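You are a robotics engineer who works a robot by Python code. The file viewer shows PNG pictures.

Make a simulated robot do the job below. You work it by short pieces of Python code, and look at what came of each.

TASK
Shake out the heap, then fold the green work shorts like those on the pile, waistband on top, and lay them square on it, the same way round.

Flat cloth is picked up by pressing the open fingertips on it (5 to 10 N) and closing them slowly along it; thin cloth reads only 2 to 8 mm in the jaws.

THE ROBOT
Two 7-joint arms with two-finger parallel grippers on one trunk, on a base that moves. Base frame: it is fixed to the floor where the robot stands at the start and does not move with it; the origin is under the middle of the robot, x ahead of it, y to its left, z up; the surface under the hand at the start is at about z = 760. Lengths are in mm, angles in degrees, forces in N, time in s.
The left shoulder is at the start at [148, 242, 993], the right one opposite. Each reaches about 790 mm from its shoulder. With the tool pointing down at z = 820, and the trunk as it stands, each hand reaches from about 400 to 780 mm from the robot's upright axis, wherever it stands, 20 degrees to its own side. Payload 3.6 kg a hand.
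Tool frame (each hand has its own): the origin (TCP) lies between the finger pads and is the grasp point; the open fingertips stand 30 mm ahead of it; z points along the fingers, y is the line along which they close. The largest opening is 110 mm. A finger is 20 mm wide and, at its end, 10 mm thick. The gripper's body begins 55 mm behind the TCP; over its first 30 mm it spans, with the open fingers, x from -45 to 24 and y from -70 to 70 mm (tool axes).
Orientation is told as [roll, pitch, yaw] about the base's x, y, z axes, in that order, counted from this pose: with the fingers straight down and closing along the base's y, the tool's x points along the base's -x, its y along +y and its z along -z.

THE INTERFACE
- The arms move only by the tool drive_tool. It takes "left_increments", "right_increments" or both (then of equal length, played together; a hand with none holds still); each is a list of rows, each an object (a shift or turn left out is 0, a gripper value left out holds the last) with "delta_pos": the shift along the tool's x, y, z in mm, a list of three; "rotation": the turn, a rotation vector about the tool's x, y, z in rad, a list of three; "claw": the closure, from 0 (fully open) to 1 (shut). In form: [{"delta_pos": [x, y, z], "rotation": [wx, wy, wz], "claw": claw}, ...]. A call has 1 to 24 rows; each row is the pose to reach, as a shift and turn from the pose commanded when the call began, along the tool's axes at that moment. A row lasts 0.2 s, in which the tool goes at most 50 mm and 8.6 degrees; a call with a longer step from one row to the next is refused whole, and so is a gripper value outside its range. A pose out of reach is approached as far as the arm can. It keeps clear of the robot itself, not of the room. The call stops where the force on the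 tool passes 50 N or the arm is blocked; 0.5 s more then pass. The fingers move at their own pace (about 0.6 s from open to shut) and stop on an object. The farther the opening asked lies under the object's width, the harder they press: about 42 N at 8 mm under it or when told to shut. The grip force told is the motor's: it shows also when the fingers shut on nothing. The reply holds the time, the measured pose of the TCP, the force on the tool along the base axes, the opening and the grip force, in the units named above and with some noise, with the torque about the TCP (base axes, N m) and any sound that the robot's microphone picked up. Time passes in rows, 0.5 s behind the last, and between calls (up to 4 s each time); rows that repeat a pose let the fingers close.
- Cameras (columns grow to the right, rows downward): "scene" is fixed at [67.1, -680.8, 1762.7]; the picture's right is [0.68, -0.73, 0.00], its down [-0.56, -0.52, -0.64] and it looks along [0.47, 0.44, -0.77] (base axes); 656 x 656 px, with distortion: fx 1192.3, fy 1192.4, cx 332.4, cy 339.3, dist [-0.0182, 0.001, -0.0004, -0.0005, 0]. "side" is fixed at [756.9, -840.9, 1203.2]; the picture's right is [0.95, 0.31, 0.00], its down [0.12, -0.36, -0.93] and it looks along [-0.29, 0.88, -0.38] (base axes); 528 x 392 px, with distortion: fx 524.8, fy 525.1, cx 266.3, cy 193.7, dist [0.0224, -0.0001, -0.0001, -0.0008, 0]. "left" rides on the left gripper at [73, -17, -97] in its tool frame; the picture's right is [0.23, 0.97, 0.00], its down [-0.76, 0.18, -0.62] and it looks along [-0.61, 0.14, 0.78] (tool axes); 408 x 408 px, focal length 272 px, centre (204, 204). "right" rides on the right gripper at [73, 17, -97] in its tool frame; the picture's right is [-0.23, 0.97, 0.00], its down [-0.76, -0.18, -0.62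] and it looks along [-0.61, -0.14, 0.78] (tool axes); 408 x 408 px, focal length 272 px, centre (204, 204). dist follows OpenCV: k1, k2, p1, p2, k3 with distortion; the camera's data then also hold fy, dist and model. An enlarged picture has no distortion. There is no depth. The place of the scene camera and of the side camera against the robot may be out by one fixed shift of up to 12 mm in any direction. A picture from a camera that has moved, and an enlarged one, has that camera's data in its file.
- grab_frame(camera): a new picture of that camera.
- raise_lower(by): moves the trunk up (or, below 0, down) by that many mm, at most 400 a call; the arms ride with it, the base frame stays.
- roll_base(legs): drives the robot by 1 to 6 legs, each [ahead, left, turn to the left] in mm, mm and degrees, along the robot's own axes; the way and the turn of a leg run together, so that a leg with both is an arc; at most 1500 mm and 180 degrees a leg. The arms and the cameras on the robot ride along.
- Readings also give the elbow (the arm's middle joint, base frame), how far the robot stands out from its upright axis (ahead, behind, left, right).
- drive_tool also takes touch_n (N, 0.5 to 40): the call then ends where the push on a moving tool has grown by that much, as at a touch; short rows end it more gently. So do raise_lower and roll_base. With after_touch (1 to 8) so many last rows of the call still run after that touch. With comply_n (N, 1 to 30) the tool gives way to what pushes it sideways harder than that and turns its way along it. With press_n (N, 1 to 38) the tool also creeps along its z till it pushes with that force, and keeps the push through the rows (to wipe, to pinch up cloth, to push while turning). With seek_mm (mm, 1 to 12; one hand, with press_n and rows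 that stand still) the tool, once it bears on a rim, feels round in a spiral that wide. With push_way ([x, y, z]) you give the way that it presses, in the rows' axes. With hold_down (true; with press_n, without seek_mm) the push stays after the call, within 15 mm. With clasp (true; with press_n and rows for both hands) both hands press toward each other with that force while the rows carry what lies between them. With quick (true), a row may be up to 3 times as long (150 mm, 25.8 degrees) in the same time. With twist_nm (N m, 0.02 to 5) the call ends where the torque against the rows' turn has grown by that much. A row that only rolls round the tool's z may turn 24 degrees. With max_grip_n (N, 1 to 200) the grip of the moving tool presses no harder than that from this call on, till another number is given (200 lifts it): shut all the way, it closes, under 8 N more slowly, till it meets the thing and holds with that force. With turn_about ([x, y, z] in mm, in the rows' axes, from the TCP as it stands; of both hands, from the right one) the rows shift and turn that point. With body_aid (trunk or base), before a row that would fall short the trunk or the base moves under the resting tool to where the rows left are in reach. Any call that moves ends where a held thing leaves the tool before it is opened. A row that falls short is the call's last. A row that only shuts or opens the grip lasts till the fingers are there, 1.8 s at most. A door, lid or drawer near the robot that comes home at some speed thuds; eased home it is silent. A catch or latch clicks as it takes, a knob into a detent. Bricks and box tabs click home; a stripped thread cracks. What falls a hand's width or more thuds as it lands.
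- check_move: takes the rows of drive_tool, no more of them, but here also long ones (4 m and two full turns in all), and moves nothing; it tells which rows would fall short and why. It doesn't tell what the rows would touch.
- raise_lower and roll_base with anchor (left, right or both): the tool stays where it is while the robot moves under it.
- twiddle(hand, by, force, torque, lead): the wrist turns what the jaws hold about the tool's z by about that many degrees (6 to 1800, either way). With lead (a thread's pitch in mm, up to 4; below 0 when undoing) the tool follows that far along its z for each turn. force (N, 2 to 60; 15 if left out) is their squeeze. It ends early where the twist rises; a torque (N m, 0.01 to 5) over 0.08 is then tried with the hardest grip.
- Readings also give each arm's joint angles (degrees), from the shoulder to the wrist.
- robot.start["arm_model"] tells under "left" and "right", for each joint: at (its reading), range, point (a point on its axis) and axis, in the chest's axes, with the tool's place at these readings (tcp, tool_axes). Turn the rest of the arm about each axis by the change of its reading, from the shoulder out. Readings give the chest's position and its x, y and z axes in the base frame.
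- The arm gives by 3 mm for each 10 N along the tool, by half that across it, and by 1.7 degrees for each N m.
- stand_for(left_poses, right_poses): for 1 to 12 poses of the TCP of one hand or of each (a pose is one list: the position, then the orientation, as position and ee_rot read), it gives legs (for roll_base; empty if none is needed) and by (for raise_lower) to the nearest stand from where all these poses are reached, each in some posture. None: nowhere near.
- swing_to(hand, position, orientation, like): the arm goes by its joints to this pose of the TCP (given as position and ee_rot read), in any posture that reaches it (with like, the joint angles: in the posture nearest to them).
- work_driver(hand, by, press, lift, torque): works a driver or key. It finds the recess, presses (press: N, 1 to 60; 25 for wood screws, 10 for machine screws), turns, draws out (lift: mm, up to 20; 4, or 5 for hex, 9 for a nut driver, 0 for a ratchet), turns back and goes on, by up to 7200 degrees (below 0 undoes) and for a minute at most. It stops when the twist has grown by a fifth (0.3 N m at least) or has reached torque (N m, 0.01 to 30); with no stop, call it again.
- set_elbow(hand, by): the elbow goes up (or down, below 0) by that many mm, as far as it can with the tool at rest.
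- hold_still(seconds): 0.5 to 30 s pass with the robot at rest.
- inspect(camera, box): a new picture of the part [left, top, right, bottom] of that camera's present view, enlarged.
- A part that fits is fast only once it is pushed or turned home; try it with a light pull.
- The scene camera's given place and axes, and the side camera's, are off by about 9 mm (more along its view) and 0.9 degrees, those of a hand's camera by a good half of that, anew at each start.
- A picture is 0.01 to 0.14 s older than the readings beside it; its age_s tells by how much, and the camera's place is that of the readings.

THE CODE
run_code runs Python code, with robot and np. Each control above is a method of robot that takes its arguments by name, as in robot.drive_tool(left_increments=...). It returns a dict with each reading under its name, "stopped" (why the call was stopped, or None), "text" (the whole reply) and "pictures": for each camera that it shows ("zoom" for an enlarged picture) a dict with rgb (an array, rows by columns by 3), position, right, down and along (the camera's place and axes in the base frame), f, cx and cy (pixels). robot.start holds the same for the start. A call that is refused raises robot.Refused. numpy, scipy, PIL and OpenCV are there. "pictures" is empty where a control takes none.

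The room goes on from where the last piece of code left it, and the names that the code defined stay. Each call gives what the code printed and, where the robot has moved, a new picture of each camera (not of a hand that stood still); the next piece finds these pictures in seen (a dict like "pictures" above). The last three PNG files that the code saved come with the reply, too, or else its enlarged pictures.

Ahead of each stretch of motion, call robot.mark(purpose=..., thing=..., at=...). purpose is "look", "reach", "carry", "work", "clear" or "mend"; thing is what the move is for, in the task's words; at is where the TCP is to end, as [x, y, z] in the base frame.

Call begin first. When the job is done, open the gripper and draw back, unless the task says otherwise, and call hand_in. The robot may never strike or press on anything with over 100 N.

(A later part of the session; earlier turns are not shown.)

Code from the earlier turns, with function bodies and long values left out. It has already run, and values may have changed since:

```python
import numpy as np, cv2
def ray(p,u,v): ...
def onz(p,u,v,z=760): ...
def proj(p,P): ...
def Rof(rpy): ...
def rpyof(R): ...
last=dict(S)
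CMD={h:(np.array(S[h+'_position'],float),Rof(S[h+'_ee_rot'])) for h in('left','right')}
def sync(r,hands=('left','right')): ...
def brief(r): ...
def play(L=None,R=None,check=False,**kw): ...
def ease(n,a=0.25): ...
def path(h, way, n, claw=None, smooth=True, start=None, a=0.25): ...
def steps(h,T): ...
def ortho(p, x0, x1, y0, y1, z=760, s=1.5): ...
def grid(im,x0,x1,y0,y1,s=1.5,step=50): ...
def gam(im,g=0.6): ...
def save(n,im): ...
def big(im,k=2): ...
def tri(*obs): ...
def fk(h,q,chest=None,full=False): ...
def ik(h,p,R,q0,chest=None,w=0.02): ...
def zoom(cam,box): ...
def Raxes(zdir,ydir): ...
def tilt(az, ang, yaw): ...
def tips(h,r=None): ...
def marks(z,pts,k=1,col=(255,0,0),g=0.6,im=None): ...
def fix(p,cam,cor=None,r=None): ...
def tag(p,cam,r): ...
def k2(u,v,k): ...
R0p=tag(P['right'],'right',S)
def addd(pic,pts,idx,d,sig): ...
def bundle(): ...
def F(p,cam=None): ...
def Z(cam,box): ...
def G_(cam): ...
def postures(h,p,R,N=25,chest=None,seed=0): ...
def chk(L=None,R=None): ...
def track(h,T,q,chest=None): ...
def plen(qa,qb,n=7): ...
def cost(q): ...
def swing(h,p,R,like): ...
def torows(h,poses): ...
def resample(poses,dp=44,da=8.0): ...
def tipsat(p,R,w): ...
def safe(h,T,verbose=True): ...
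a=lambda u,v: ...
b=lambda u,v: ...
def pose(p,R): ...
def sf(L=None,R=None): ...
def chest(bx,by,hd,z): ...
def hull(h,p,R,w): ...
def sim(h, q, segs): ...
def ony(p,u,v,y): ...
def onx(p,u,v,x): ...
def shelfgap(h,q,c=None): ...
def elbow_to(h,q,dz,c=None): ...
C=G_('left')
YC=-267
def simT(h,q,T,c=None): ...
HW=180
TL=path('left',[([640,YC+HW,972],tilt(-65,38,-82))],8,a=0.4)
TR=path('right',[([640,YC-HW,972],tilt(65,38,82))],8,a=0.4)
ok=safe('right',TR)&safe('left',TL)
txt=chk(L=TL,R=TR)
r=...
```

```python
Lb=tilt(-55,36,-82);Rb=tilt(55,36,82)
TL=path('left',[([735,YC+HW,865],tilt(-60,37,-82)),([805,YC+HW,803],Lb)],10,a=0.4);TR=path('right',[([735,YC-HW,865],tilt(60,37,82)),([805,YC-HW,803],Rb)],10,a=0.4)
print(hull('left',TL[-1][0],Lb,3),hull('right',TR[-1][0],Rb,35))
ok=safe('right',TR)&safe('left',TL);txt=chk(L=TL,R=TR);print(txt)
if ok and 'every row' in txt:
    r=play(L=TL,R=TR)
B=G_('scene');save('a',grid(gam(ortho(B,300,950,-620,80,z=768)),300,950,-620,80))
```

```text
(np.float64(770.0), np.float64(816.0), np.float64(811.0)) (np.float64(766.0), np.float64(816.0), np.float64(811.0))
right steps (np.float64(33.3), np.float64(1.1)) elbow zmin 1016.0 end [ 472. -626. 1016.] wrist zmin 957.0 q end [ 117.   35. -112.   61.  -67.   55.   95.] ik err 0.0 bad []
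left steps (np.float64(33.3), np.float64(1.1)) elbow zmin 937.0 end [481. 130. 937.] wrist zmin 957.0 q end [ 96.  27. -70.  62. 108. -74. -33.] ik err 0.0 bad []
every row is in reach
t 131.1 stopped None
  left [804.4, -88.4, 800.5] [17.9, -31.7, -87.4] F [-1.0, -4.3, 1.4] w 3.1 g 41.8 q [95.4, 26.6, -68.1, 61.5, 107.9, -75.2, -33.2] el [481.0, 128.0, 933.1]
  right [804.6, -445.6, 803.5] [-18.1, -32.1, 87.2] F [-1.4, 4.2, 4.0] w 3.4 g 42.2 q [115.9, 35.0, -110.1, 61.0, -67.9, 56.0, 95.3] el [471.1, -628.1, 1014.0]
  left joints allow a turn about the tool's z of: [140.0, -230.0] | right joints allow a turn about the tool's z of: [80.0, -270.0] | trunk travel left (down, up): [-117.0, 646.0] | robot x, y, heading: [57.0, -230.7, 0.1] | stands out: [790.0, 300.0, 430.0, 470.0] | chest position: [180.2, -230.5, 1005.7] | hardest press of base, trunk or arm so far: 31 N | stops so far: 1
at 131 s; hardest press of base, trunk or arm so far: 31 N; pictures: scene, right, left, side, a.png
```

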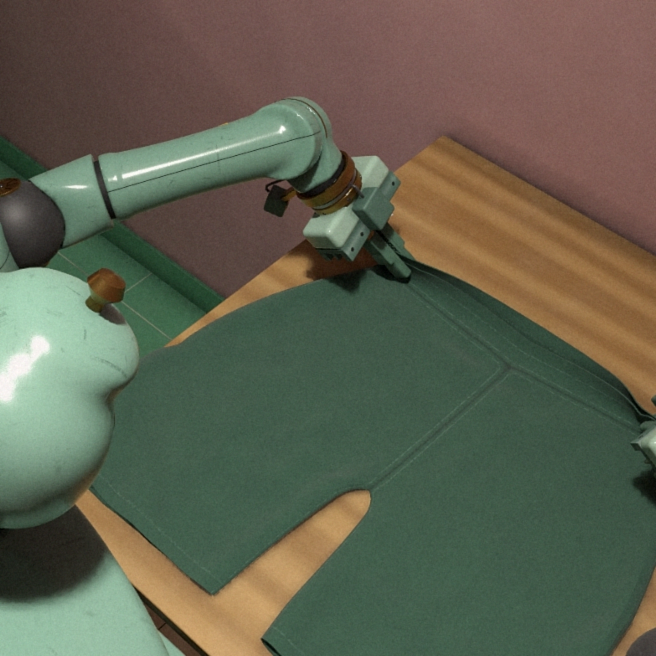

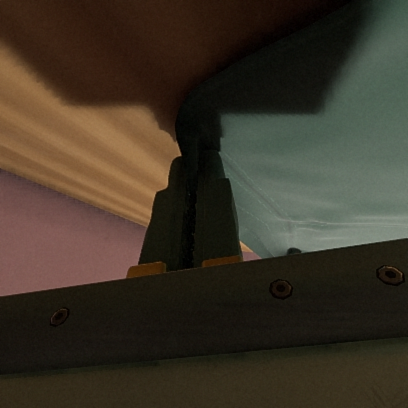

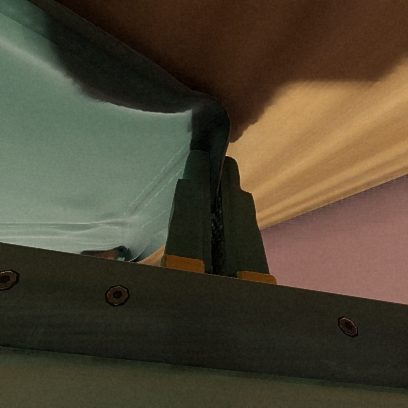

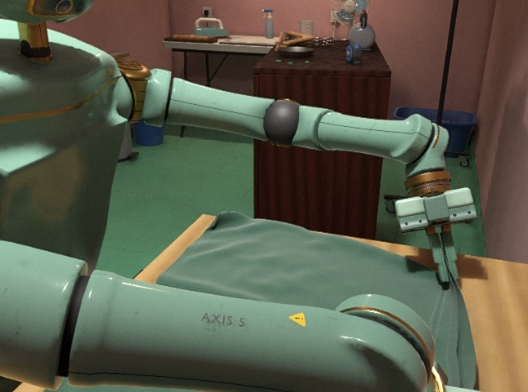

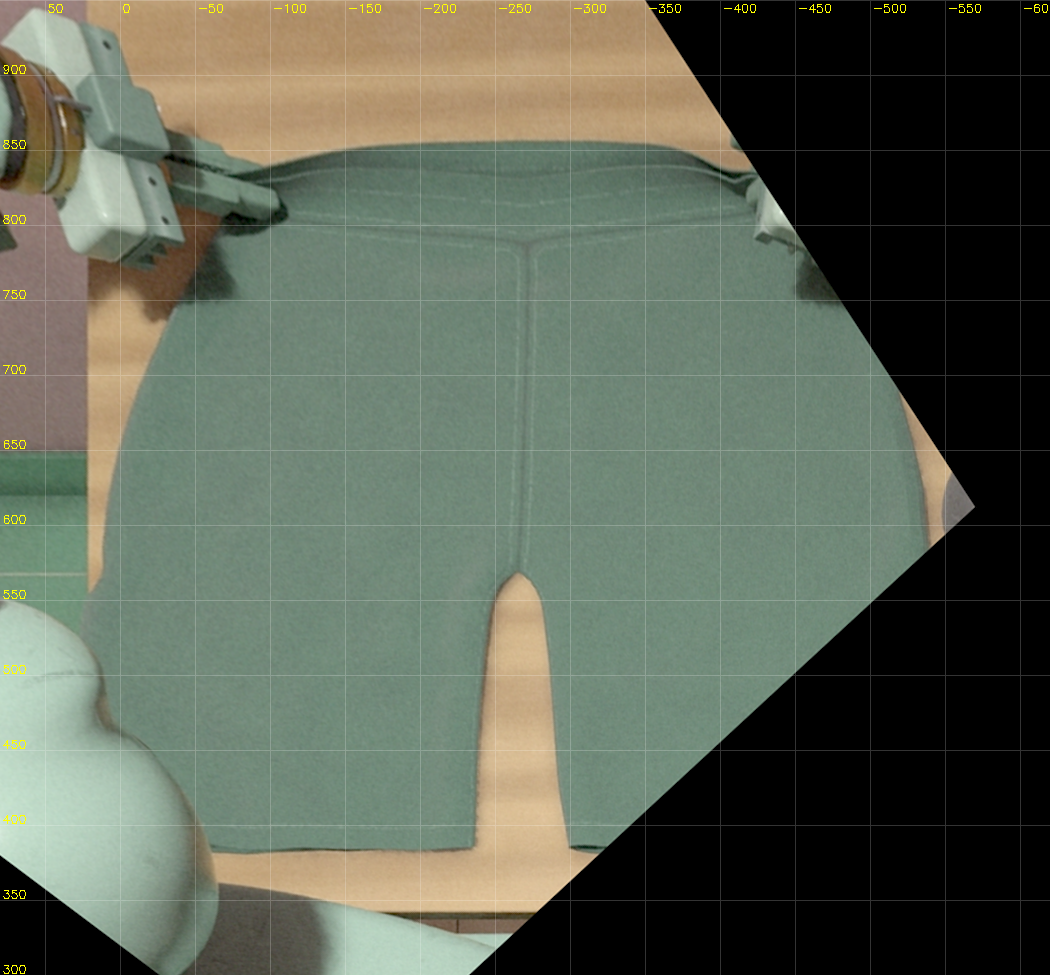

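```python
def rel(h,s):
    p,R=CMD[h];y=R[:,1]*np.sign(R[0,1])
    p1=p+y*8+[0,0,3];p2=p+y*17+[0,0,6]
    return [(p1,R,0.82),(p2,R,0.66)]+path(h,[(p2-R[:,2]*45+[8,0,8],R),(p2-R[:,2]*100+[-10,0,25],R)],5,claw=[0.66,0.5],start=(p2,R))
TL=rel('left',1);TR=rel('right',-1)
ok=safe('right',TR)&safe('left',TL);txt=chk(L=TL,R=TR);print(txt)
if ok and 'every row' in txt:
    robot.mark(purpose='clear',thing='green work shorts, spread flat',at=list(TL[-1][0]))
    r=play(L=TL,R=TR)
B=G_('scene');save('a',grid(gam(ortho(B,300,950,-620,80,z=768)),300,950,-620,80))
A=Z('side',[150,180,310,300]);save('b',big(gam(A['rgb']),1.8))
```

```text
right steps (np.float64(31.3), 0) elbow zmin 1014.0 end [ 434. -666. 1072.] wrist zmin 962.0 q end [ 131.   44. -112.   67.  -71.   70.   93.] ik err 0.0 bad []
left steps (np.float64(31.3), 0) elbow zmin 938.0 end [464. 176. 988.] wrist zmin 962.0 q end [106.  36. -66.  71. 119. -89. -24.] ik err 0.0 bad []
every row is in reach
t 133.1 stopped None
  left [777.7, -34.7, 918.4] [18.2, -31.3, -87.3] F [0.3, 0.0, 0.2] w 56.1 g 0.0 q [107.1, 36.8, -67.7, 71.2, 120.2, -89.1, -23.7] el [464.0, 178.1, 990.0]
  right [777.5, -499.2, 917.8] [-18.0, -31.6, 86.9] F [0.2, -0.5, -0.2] w 56.1 g 0.1 q [132.2, 43.6, -113.8, 67.7, -69.2, 69.5, 93.3] el [434.0, -667.0, 1073.9]
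  left joints allow a turn about the tool's z of: [150.0, -220.0] | right joints allow a turn about the tool's z of: [80.0, -260.0] | trunk travel left (down, up): [-117.0, 646.0] | robot x, y, heading: [57.0, -230.7, 0.1] | stands out: [770.0, 300.0, 480.0, 510.0] | chest position: [182.1, -230.7, 1003.0] | hardest press of base, trunk or arm so far: 31 N | stops so far: 1
at 133 s; hardest press of base, trunk or arm so far: 31 N; pictures: scene, right, left, side, a.png, b.png
```

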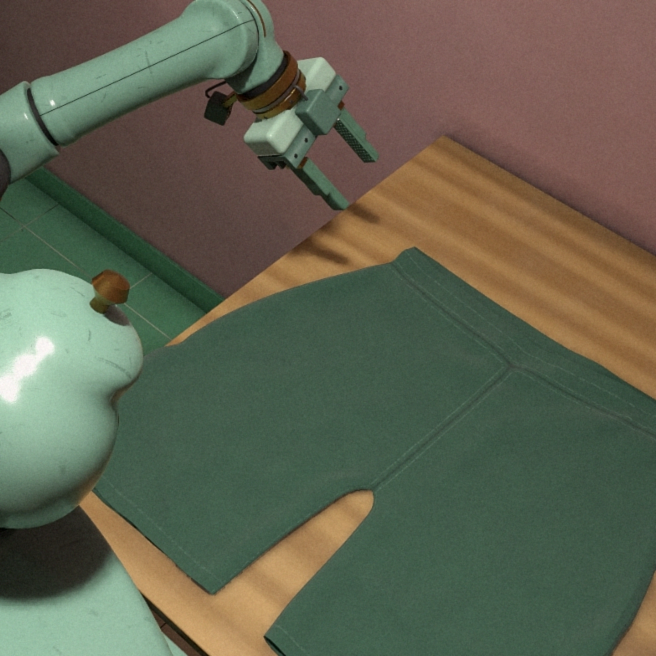

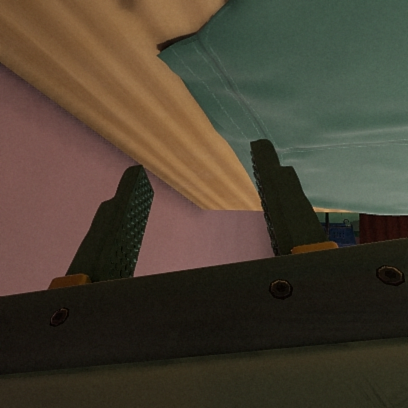

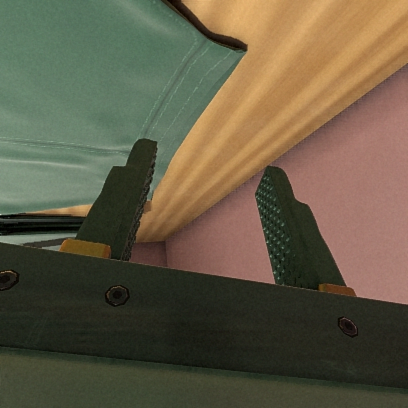

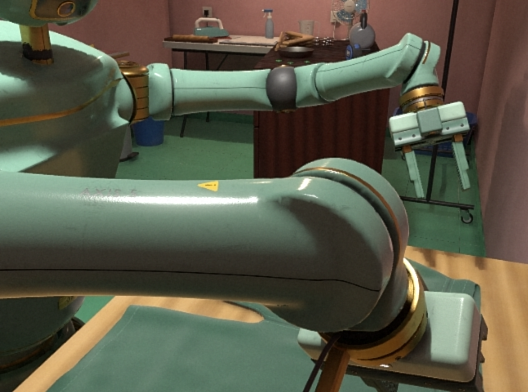

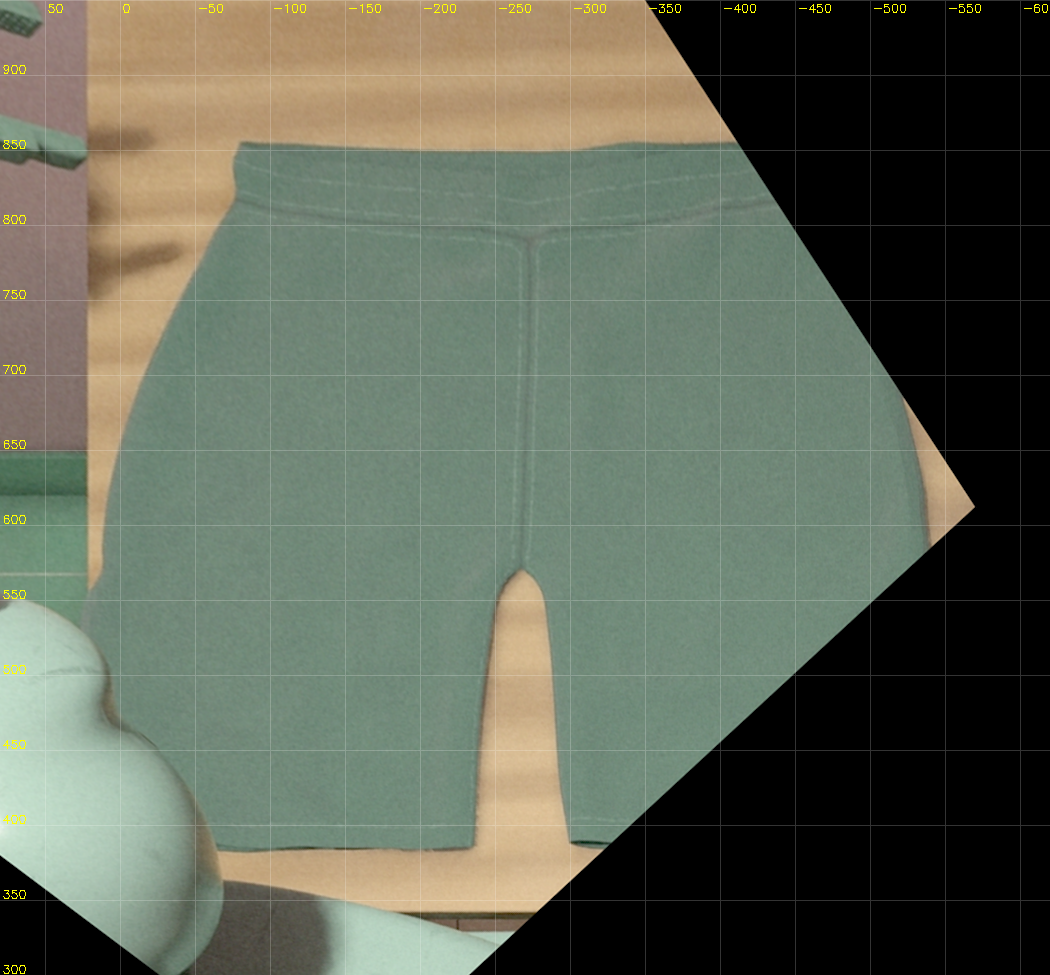

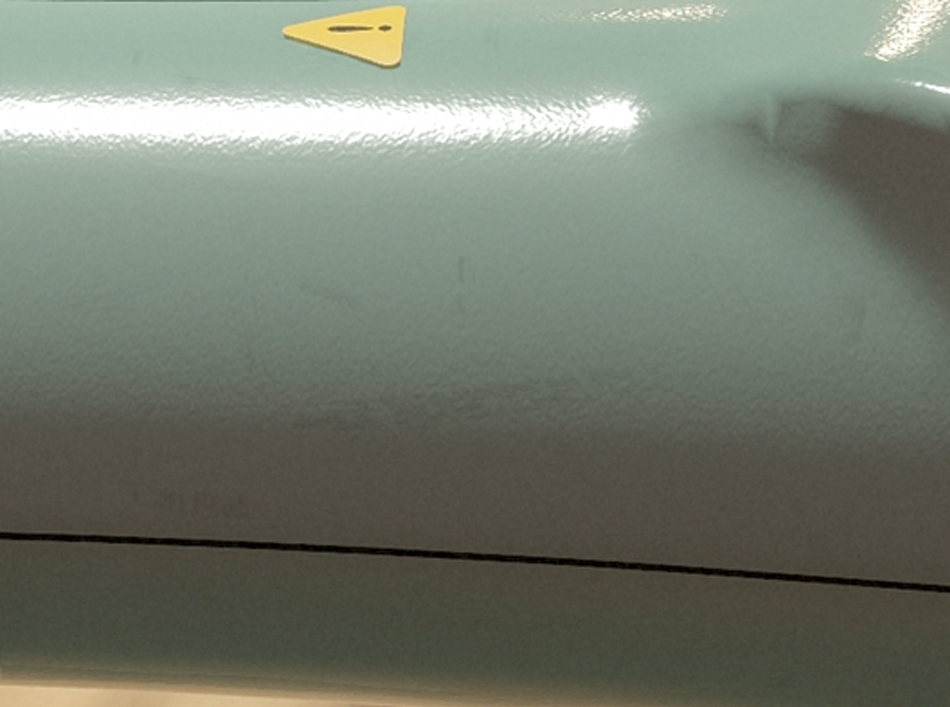

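```python
Cr=G_('right');Cl_=G_('left')
print('right waist corner',onz(Cr,160,52,770).round(),'left waist corner',onz(Cl_,246,50,772).round(),tri((Cl_,246,50),(B,414,247)))
Ls=([412,0,790],tilt(180,20,0));Le=([412,-535,805],tilt(-100,28,0));Lm=([415,-268,990],tilt(-100,25,0))
Rs=([832,-92,788],tilt(20,42,20));Re=([832,-450,805],tilt(30,30,25));Rm=([832,-270,930],tilt(25,45,22))
print(sf([Ls,Lm,Le],[Rs,Rm,Re]))
for hd in(0,10):
    c=(57,-230,hd,1003)
    q=sim('left',np.array(last['left_joint angles']),[(CMD['left'][0],CMD['left'][1],(57,-230,0,1003)),([560,20,900],tilt(-90,15,-40),c),([420,10,860],Ls[1],c),(Ls[0],Ls[1],c),([415,-80,920],tilt(-140,22,0),c),(Lm[0],Lm[1],c),(Le[0],Le[1],c)])
    q=sim('right',np.array(last['right_joint angles']),[(CMD['right'][0],CMD['right'][1],(57,-230,0,1003)),([790,-110,850],Rs[1],c),(Rs[0],Rs[1],c),(Rm[0],Rm[1],c),(Re[0],Re[1],c)])
```

```text
right waist corner [ 856. -460.  770.] left waist corner [851. -73. 772.] (array([856.1, -79.3, 765. ]), [0.5, 0.5])
legs: None by: None
left [560  20 900] [ 122.   64.  -87.  116.  143. -106.   47.] err 0.0 elbow [ 367.  278. 1030.] 996
left [420  10 860] [ 135.   62. -108.  135.  156. -111.  107.] err 0.0 elbow [ 366.  273. 1059.] 1036
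left [412   0 790] [ 123.   60. -110.  137.  138. -102.  106.] err 0.0 elbow [ 383.  268. 1023.] 1023
left [415 -80 920] [136.  54. -95. 135. 159. -95. 108.] err 0.0 elbow [ 396.  245. 1083.] 1033
left [ 415 -268  990] [143.  22. -86. 122. 144. -73. 121.] err 0.0 elbow [ 458.   99. 1160.] 1096
left [ 412 -535  805] [104. -23. -90.  82. 101. -73. 126.] err 22.0 elbow [ 480. -137.  964.] 964
right [ 790 -110  850] [ 104.  -23.  -46.   22. -164.   75.  172.] err 56.9 elbow [ 485. -330.  981.] 981
right [832 -92 788] [  97.  -23.  -42.   18. -164.   60.  172.] err 54.5 elbow [ 482. -332.  950.] 950
right [ 832 -270  930] [  96.    8.  -46.   67. -164.   92.  172.] err 36.4 elbow [ 513. -492.  938.] 936
right [ 832 -450  805] [  87.   25.  -44.   62. -151.   93.  150.] err 0.0 elbow [ 482. -583.  899.] 899
left [560  20 900] [ 123.   45.  -89.  106.  142. -102.   43.] err 0.0 elbow [ 358.  273. 1046.] 997
left [420  10 860] [ 138.   42. -112.  126.  155. -102.   96.] err 0.0 elbow [ 352.  260. 1099.] 1056
left [412   0 790] [ 127.   40. -114.  127.  140.  -94.   97.] err 0.0 elbow [ 374.  256. 1055.] 1055
left [415 -80 920] [138.  37. -99. 125. 159. -90.  98.] err 0.0 elbow [ 369.  237. 1113.] 1066
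left [ 415 -268  990] [146.   9. -88. 112. 148. -70. 109.] err 0.0 elbow [ 410.  100. 1175.] 1124
left [ 412 -535  805] [100. -23. -90.  87.  98. -69. 119.] err 82.2 elbow [454. -66. 943.] 943
right [ 790 -110  850] [ 114.  -22. -147.    2.  -57.   68.  172.] err 82.7 elbow [ 504. -265.  986.] 986
right [832 -92 788] [ 106.  -20. -147.    2.  -52.   54.  172.] err 77.4 elbow [ 506. -275.  948.] 948
right [ 832 -270  930] [ 122.   -3. -141.    2.  -51.   76.  149.] err 102.7 elbow [ 544. -354. 1032.] 959
right [ 832 -450  805] [ 110.   17. -135.    2.  -50.   85.  120.] err 104.1 elbow [ 557. -461.  968.] 968
at 133 s; hardest press of base, trunk or arm so far: 31 N; pictures: scene, side
```

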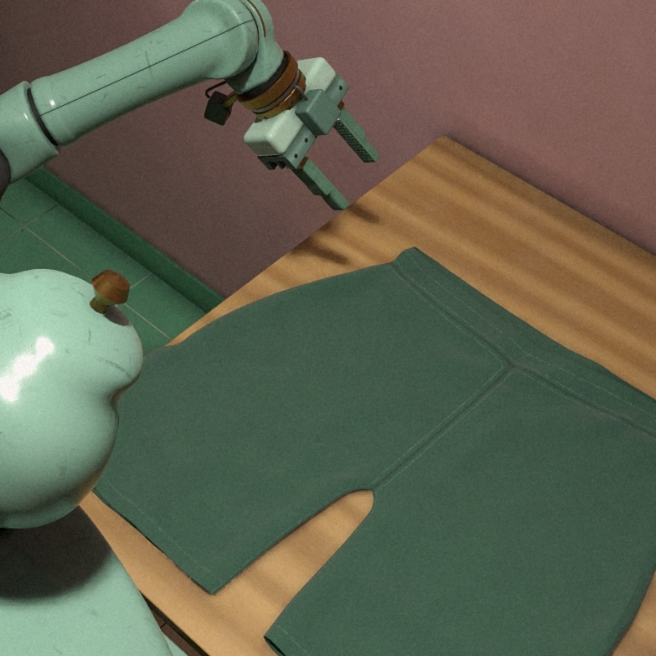

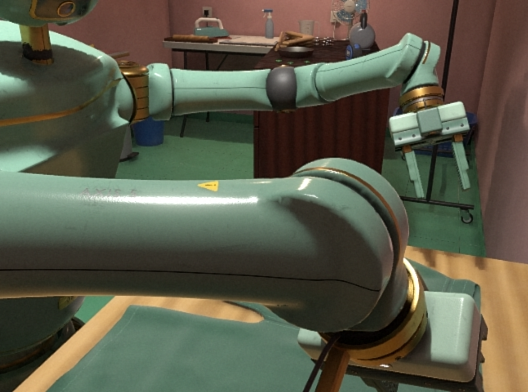

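```python
Rs=([832,-92,788],tilt(15,40,195));Rm=([830,-270,915],tilt(25,45,192));Re=([832,-450,805],tilt(15,45,185))
Lm=([415,-268,980],tilt(-120,22,0));Le=([412,-535,805],tilt(-100,20,0))
for hd,h2 in((10,-12),(12,-15)):
    c=(57,-230,hd,1003);c2=(57,-230,h2,1003)
    q=sim('left',np.array(last['left_joint angles']),[(CMD['left'][0],CMD['left'][1],(57,-230,0,1003)),([560,20,900],tilt(-90,15,-40),c),([420,10,860],Ls[1],c),(Ls[0],Ls[1],c),([415,-80,920],tilt(-140,22,0),c),(Lm[0],Lm[1],c),(Lm[0],Lm[1],c2),(Le[0],Le[1],c2)])
    q=sim('right',np.array(last['right_joint angles']),[(CMD['right'][0],CMD['right'][1],(57,-230,0,1003)),([790,-110,850],Rs[1],c),(Rs[0],Rs[1],c),(Rm[0],Rm[1],c),(Rm[0],Rm[1],c2),(Re[0],Re[1],c2)])
```

```text
left [560  20 900] [ 123.   45.  -89.  106.  142. -102.   43.] err 0.0 elbow [ 358.  273. 1046.] 997
left [420  10 860] [ 138.   42. -112.  126.  155. -102.   96.] err 0.0 elbow [ 352.  260. 1099.] 1056
left [412   0 790] [ 127.   40. -114.  127.  140.  -94.   97.] err 0.0 elbow [ 374.  256. 1055.] 1055
left [415 -80 920] [138.  37. -99. 125. 159. -90.  98.] err 0.0 elbow [ 369.  237. 1113.] 1066
left [ 415 -268  980] [144.   6. -90. 106. 157. -78. 107.] err 0.0 elbow [ 419.   81. 1169.] 1124
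left [ 415 -268  980] [152.  34. -96. 129. 155. -73. 121.] err 0.0 elbow [ 489.   80. 1173.] 1172
left [ 412 -535  805] [ 132.  -20. -110.   86.  124.  -54.  126.] err 0.0 elbow [ 487. -210. 1091.] 1091
right [ 790 -110  850] [ 134.    0. -130.   71. -108.   51.   61.] err 0.0 elbow [ 531. -370. 1104.] 1085
right [832 -92 788] [ 120.   -7. -130.   49. -104.   48.   51.] err 0.0 elbow [ 537. -332. 1028.] 1028
right [ 830 -270  915] [ 142.   29. -129.   86. -105.   41.   51.] err 0.0 elbow [ 517. -530. 1126.] 1057
right [ 830 -270  915] [ 125.  -11. -112.   40.  -86.   48.   16.] err 0.1 elbow [ 458. -473. 1058.] 1058
right [ 832 -450  805] [ 119.   11. -121.   58.  -96.   32.   31.] err 0.0 elbow [ 449. -594. 1026.] 1026
left [560  20 900] [ 123.   42.  -90.  103.  142. -102.   42.] err 0.0 elbow [ 355.  271. 1048.] 997
left [420  10 860] [ 138.   39. -112.  123.  155. -101.   95.] err 0.0 elbow [ 348.  257. 1104.] 1059
left [412   0 790] [ 127.   37. -114.  125.  140.  -93.   96.] err 0.0 elbow [ 370.  253. 1061.] 1061
left [415 -80 920] [138.  34. -99. 123. 160. -90.  96.] err 0.0 elbow [ 364.  234. 1118.] 1071
left [ 415 -268  980] [145.   3. -90. 104. 158. -78. 105.] err 0.0 elbow [ 409.   80. 1170.] 1128
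left [ 415 -268  980] [154.  38. -98. 132. 155. -73. 122.] err 0.0 elbow [ 495.   79. 1174.] 1174
left [ 412 -535  805] [ 134.  -17. -111.   90.  122.  -52.  129.] err 0.0 elbow [ 497. -216. 1100.] 1100
right [ 790 -110  850] [ 136.    3. -131.   75. -110.   51.   64.] err 0.0 elbow [ 538. -371. 1110.] 1085
right [832 -92 788] [ 122.   -3. -131.   54. -107.   48.   55.] err 0.0 elbow [ 547. -335. 1038.] 1038
right [ 830 -270  915] [ 144.   33. -131.   88. -106.   40.   53.] err 0.0 elbow [ 520. -532. 1128.] 1064
right [ 830 -270  915] [ 121.  -21. -109.   25.  -83.   52.    5.] err 0.2 elbow [ 443. -442. 1038.] 1038
right [ 832 -450  805] [ 117.    5. -118.   51.  -92.   34.   23.] err 0.1 elbow [ 440. -583. 1013.] 1013
at 133 s; hardest press of base, trunk or arm so far: 31 N; pictures: none, as the robot has not moved
```

```python
robot.mark(purpose='reach',thing='left hem corner and left waist corner of the shorts',at=[430,0,870])
r=robot.roll_base(legs=[[0,0,10]]);sync(r);brief(r)
LS=tilt(180,18,0);RS=tilt(12,38,192)
Lh=np.array([412,-5,790.])-LS[:,2]*80;Rh=np.array([832,-95,788.])-RS[:,2]*75
TL=path('left',[([570,40,905],tilt(-100,15,-38)),(Lh,LS)],18,claw=0.5)
TR=path('right',[([790,-240,900],tilt(35,38,150)),(Rh,RS)],18,claw=0.5)
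ok=safe('right',TR)&safe('left',TL);txt=chk(L=TL+[(np.array([412,-5,785.]),LS,None)],R=TR+[(np.array([835,-95,783.]),RS,None)]);print(txt)
if ok and 'every row' in txt:
    r=play(L=TL,R=TR)
```

```text
t 134.5 stopped None
  left [734.4, 84.7, 917.8] [18.1, -31.3, -77.6] F [0.2, 0.0, -0.1] w 56.1 g 0.0 q [107.1, 36.7, -67.7, 71.1, 120.2, -89.0, -23.7] el [390.1, 240.9, 990.0]
  right [812.2, -373.0, 918.1] [-18.3, -31.8, 96.8] F [0.3, -0.3, -0.1] w 56.1 g 0.0 q [132.2, 43.9, -113.6, 68.1, -69.1, 69.1, 93.4] el [501.1, -598.0, 1073.9]
  trunk travel left (down, up): [-116.0, 647.0] | robot x, y, heading: [53.6, -229.9, 10.0] | stands out: [770.0, 290.0, 480.0, 510.0] | chest position: [180.3, -208.5, 1003.0] | hardest press of base, trunk or arm so far: 31 N | stops so far: 1
right steps (np.float64(24.0), np.float64(7.8)) elbow zmin 1074.0 end [ 524. -357. 1095.] wrist zmin 997.0 q end [ 133.   -2. -130.   66. -105.   55.   58.] ik err 0.0 bad []
left steps (np.float64(22.9), np.float64(6.3)) elbow zmin 991.0 end [ 360.  244. 1105.] wrist zmin 1047.0 q end [ 138.   39. -111.  121.  154. -101.   96.] ik err 0.0 bad []
every row is in reach
t 138.5 stopped None
  left [437.0, -5.6, 865.7] [0.2, 18.1, 0.4] F [0.1, -0.7, 0.5] w 56.1 g 0.1 q [136.5, 38.7, -109.2, 121.4, 154.6, -102.9, 97.6] el [361.1, 244.9, 1100.0]
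  right [787.0, -105.0, 846.7] [0.1, 38.2, -167.9] F [-0.1, -0.1, 0.0] w 56.1 g 0.2 q [131.8, -1.3, -127.2, 66.5, -108.1, 57.0, 57.7] el [526.9, -361.8, 1090.9]
  left joints allow a turn about the tool's z of: [300.0, -100.0] | right joints allow a turn about the tool's z of: [140.0, -230.0] | trunk travel left (down, up): [-116.0, 647.0] | robot x, y, heading: [53.7, -230.0, 10.0] | stands out: [770.0, 290.0, 480.0, 310.0] | chest position: [180.4, -208.6, 1002.8] | hardest press of base, trunk or arm so far: 31 N | stops so far: 1
at 138 s; hardest press of base, trunk or arm so far: 31 N; pictures: scene, right, left, side
```

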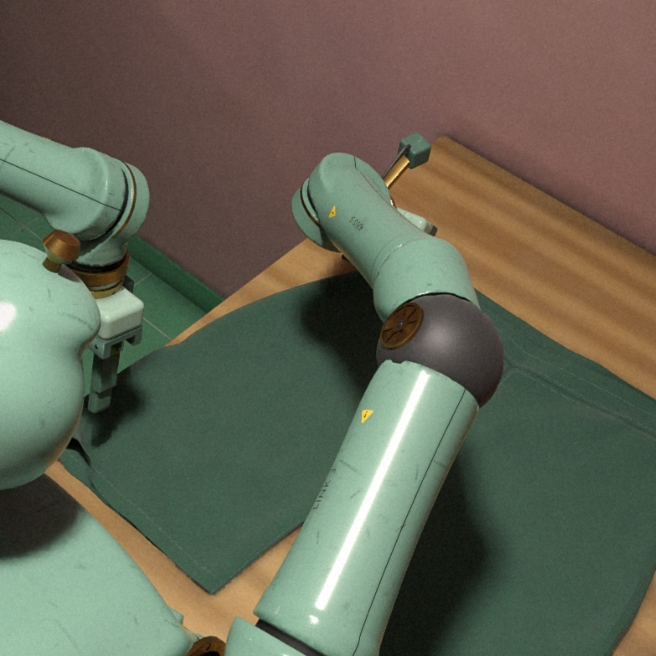

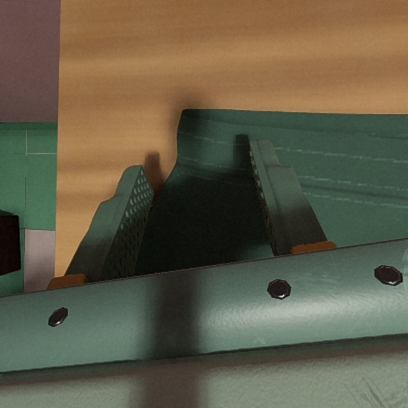

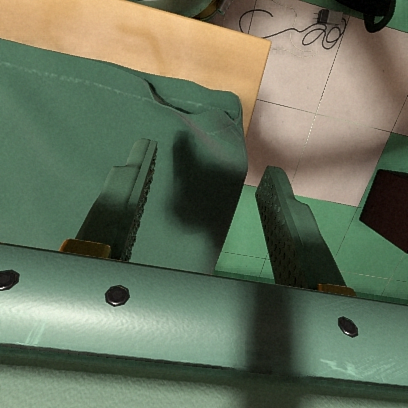

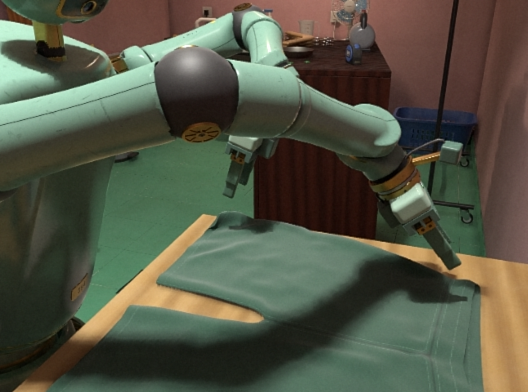

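```python
C=Z('left',[110,30,290,210]);A=Z('side',[190,190,290,265]);Cr=G_('right');Cl_=G_('left')
save('a',big(gam(C['rgb'],.55),2.2));save('b',big(gam(A['rgb']),1.8))
o1=grid(gam(ortho(Cl_,330,560,-130,60,z=768,s=3)),330,560,-130,60,s=3,step=25);o2=grid(gam(ortho(Cr,700,930,-200,-10,z=768,s=3)),700,930,-200,-10,s=3,step=25)
save('c',np.hstack([o1,o2]))
```

```text
at 138 s; hardest press of base, trunk or arm so far: 31 N; pictures: a.png, b.png, c.png
```

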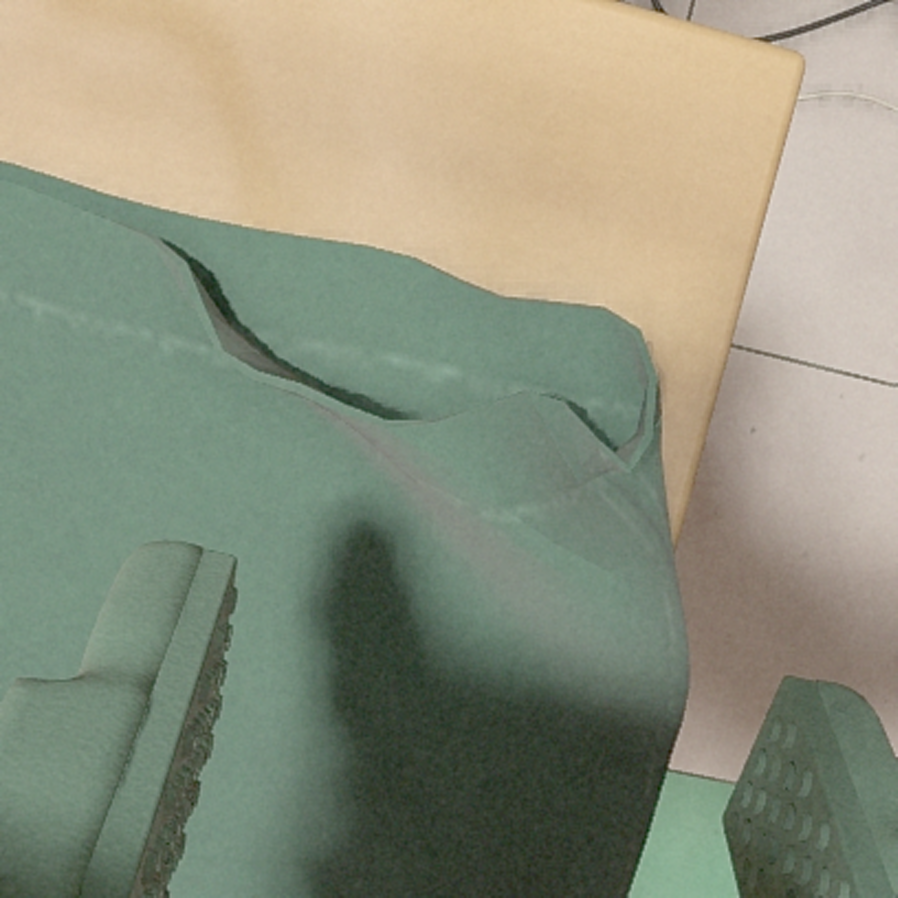

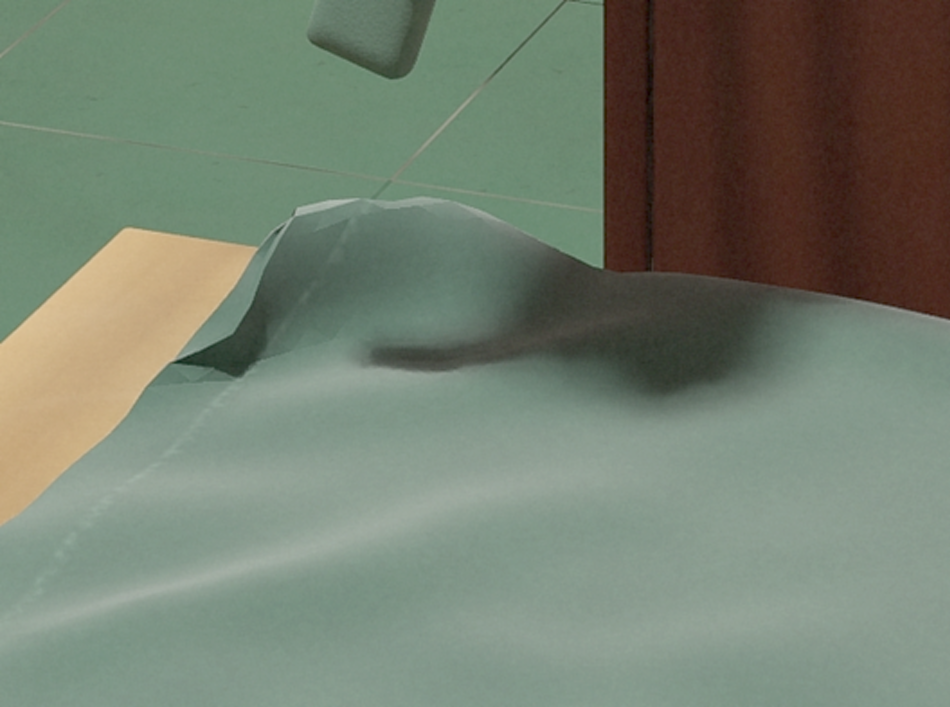

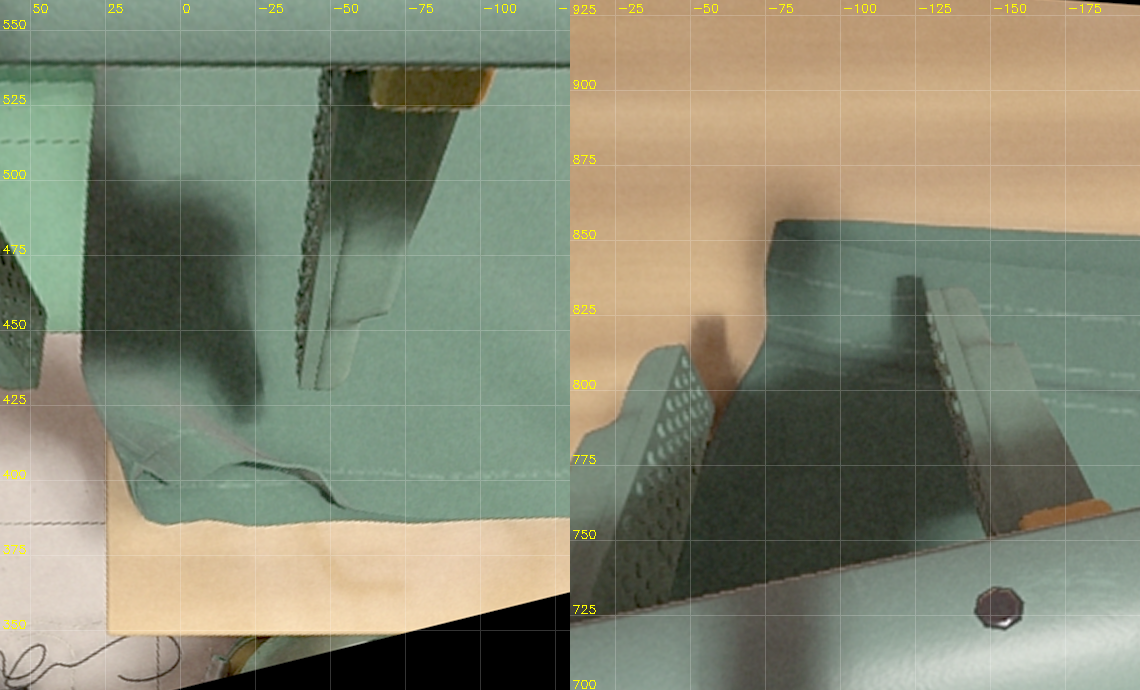

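```python
Lg=np.array([422,3,801.]);Rg=np.array([824,-92,797.])
TL=path('left',[(Lg,LS)],5,claw=0.45,a=0.5);TR=path('right',[(Rg,RS)],5,claw=0.49,a=0.5)
ok=safe('right',TR)&safe('left',TL);txt=chk(L=TL,R=TR);print(txt)
robot.mark(purpose='reach',thing='left hem corner and left waist corner of the shorts',at=list(Lg))
r=play(L=TL,R=TR)
def pinch_rows(h,c0,n=6,pre=2):
    p,R=CMD[h]
    return [(p,R,c0)]*pre+[(p,R,c) for c in np.linspace(c0,0.87,n+1)[1:]]+[(p,R,1.0)]
try:
    r=play(L=pinch_rows('left',0.45),R=pinch_rows('right',0.49),press_n=6)
except robot.Refused as e: print('refused',e)
```

```text
right steps (np.float64(19.8), np.float64(0.0)) elbow zmin 1027.0 end [ 530. -328. 1027.] wrist zmin 947.0 q end [ 120.   -7. -127.   46. -105.   54.   48.] ik err 0.0 bad []
left steps (np.float64(20.9), np.float64(0.0)) elbow zmin 1057.0 end [ 366.  258. 1057.] wrist zmin 982.0 q end [ 127.   41. -112.  126.  141.  -97.   97.] ik err 0.0 bad []
every row is in reach
t 139.8 stopped None
  left [422.2, 2.4, 801.1] [0.1, 18.0, 0.0] F [0.0, -0.4, 0.3] w 60.2 g 0.1 q [127.8, 41.0, -111.8, 125.9, 140.9, -96.5, 97.3] el [365.9, 256.9, 1058.9]
  right [824.0, -92.2, 796.8] [-0.2, 38.0, -168.1] F [-0.1, -0.2, 0.0] w 56.1 g 0.0 q [120.2, -7.1, -126.7, 47.0, -105.5, 54.2, 48.0] el [530.0, -329.8, 1028.0]
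  left joints allow a turn about the tool's z of: [310.0, -100.0] | right joints allow a turn about the tool's z of: [130.0, -220.0] | trunk travel left (down, up): [-116.0, 647.0] | robot x, y, heading: [53.6, -230.0, 10.0] | stands out: [810.0, 290.0, 500.0, 300.0] | chest position: [180.4, -208.6, 1002.8] | hardest press of base, trunk or arm so far: 31 N | stops so far: 1
t 149.8 stopped None
  left [418.8, 1.9, 793.7] [-0.2, 17.7, 0.2] F [0.6, -1.9, 6.0] w 4.8 g 6.9 q [126.6, 41.5, -112.1, 126.5, 138.8, -95.3, 97.4] el [365.2, 258.0, 1054.0]
  right [829.0, -92.0, 793.3] [-0.1, 38.3, -168.0] F [-1.0, -1.0, 6.9] w 5.1 g 6.6 q [118.5, -8.0, -126.3, 43.7, -105.0, 53.8, 45.9] el [528.9, -325.0, 1019.1]
  left joints allow a turn about the tool's z of: [310.0, -100.0] | right joints allow a turn about the tool's z of: [130.0, -220.0] | trunk travel left (down, up): [-116.0, 647.0] | robot x, y, heading: [53.7, -230.0, 10.0] | stands out: [820.0, 290.0, 500.0, 300.0] | chest position: [179.3, -209.0, 1002.8] | hardest press of base, trunk or arm so far: 31 N | stops so far: 1
at 150 s; hardest press of base, trunk or arm so far: 31 N; pictures: scene, right, left, side
```

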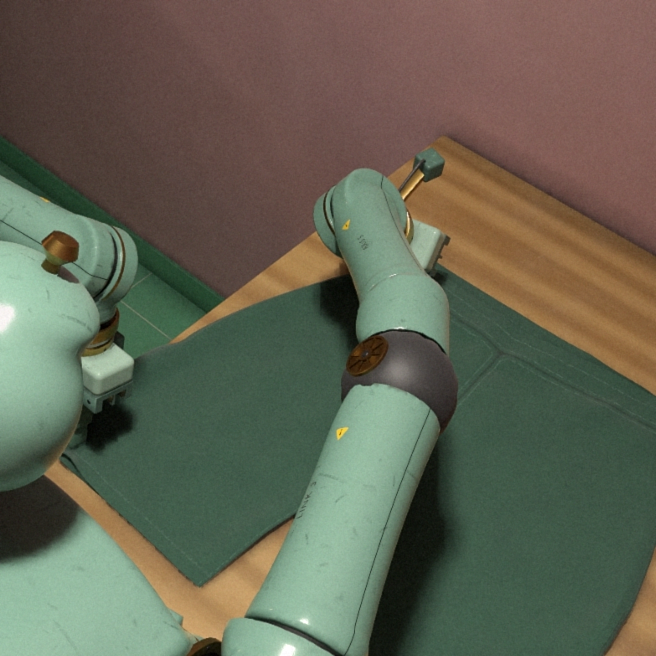

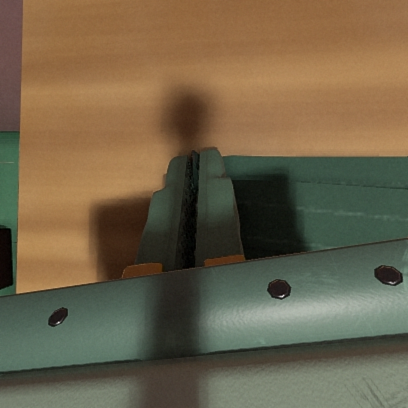

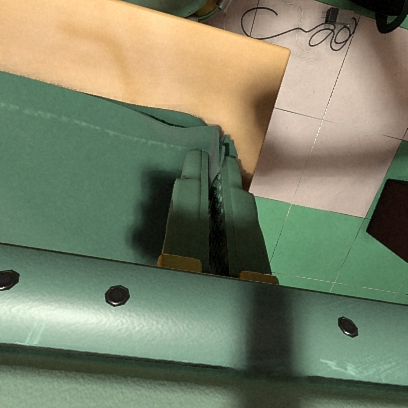

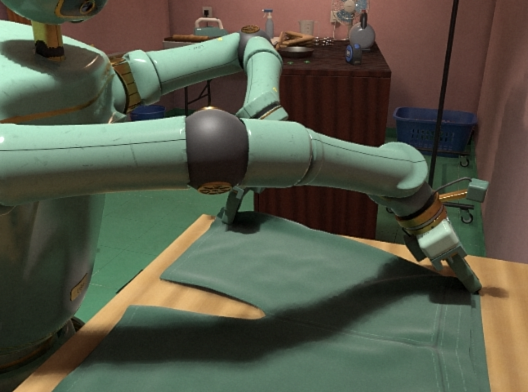

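```python
B=G_('scene');A=G_('side')
save('a',grid(gam(ortho(B,340,900,-580,40,z=764)),340,900,-580,40))
A2=Z('side',[40,200,528,392])
save('b',grid(gam(ortho(A,340,900,-580,40,z=764)),340,900,-580,40))
r=robot.hold_still(seconds=0.5);brief(r)
```

```text
t 150.4 stopped None
  left [418.8, 1.9, 793.7] [-0.2, 17.7, 0.2] F [0.6, -1.9, 5.9] w 4.8 g 7.2 q [126.6, 41.5, -112.1, 126.5, 138.8, -95.3, 97.4] el [365.2, 258.0, 1054.0]
  right [829.0, -92.0, 793.3] [-0.1, 38.3, -168.0] F [-1.0, -1.0, 6.9] w 5.1 g 7.1 q [118.5, -8.0, -126.3, 43.7, -105.0, 53.8, 45.9] el [528.9, -325.0, 1019.1]
  trunk travel left (down, up): [-116.0, 647.0] | robot x, y, heading: [53.7, -230.0, 10.0] | stands out: [820.0, 290.0, 500.0, 300.0] | chest position: [179.3, -209.0, 1002.8] | hardest press of base, trunk or arm so far: 31 N | stops so far: 1
at 150 s; hardest press of base, trunk or arm so far: 31 N; pictures: scene, side, a.png, b.png
```

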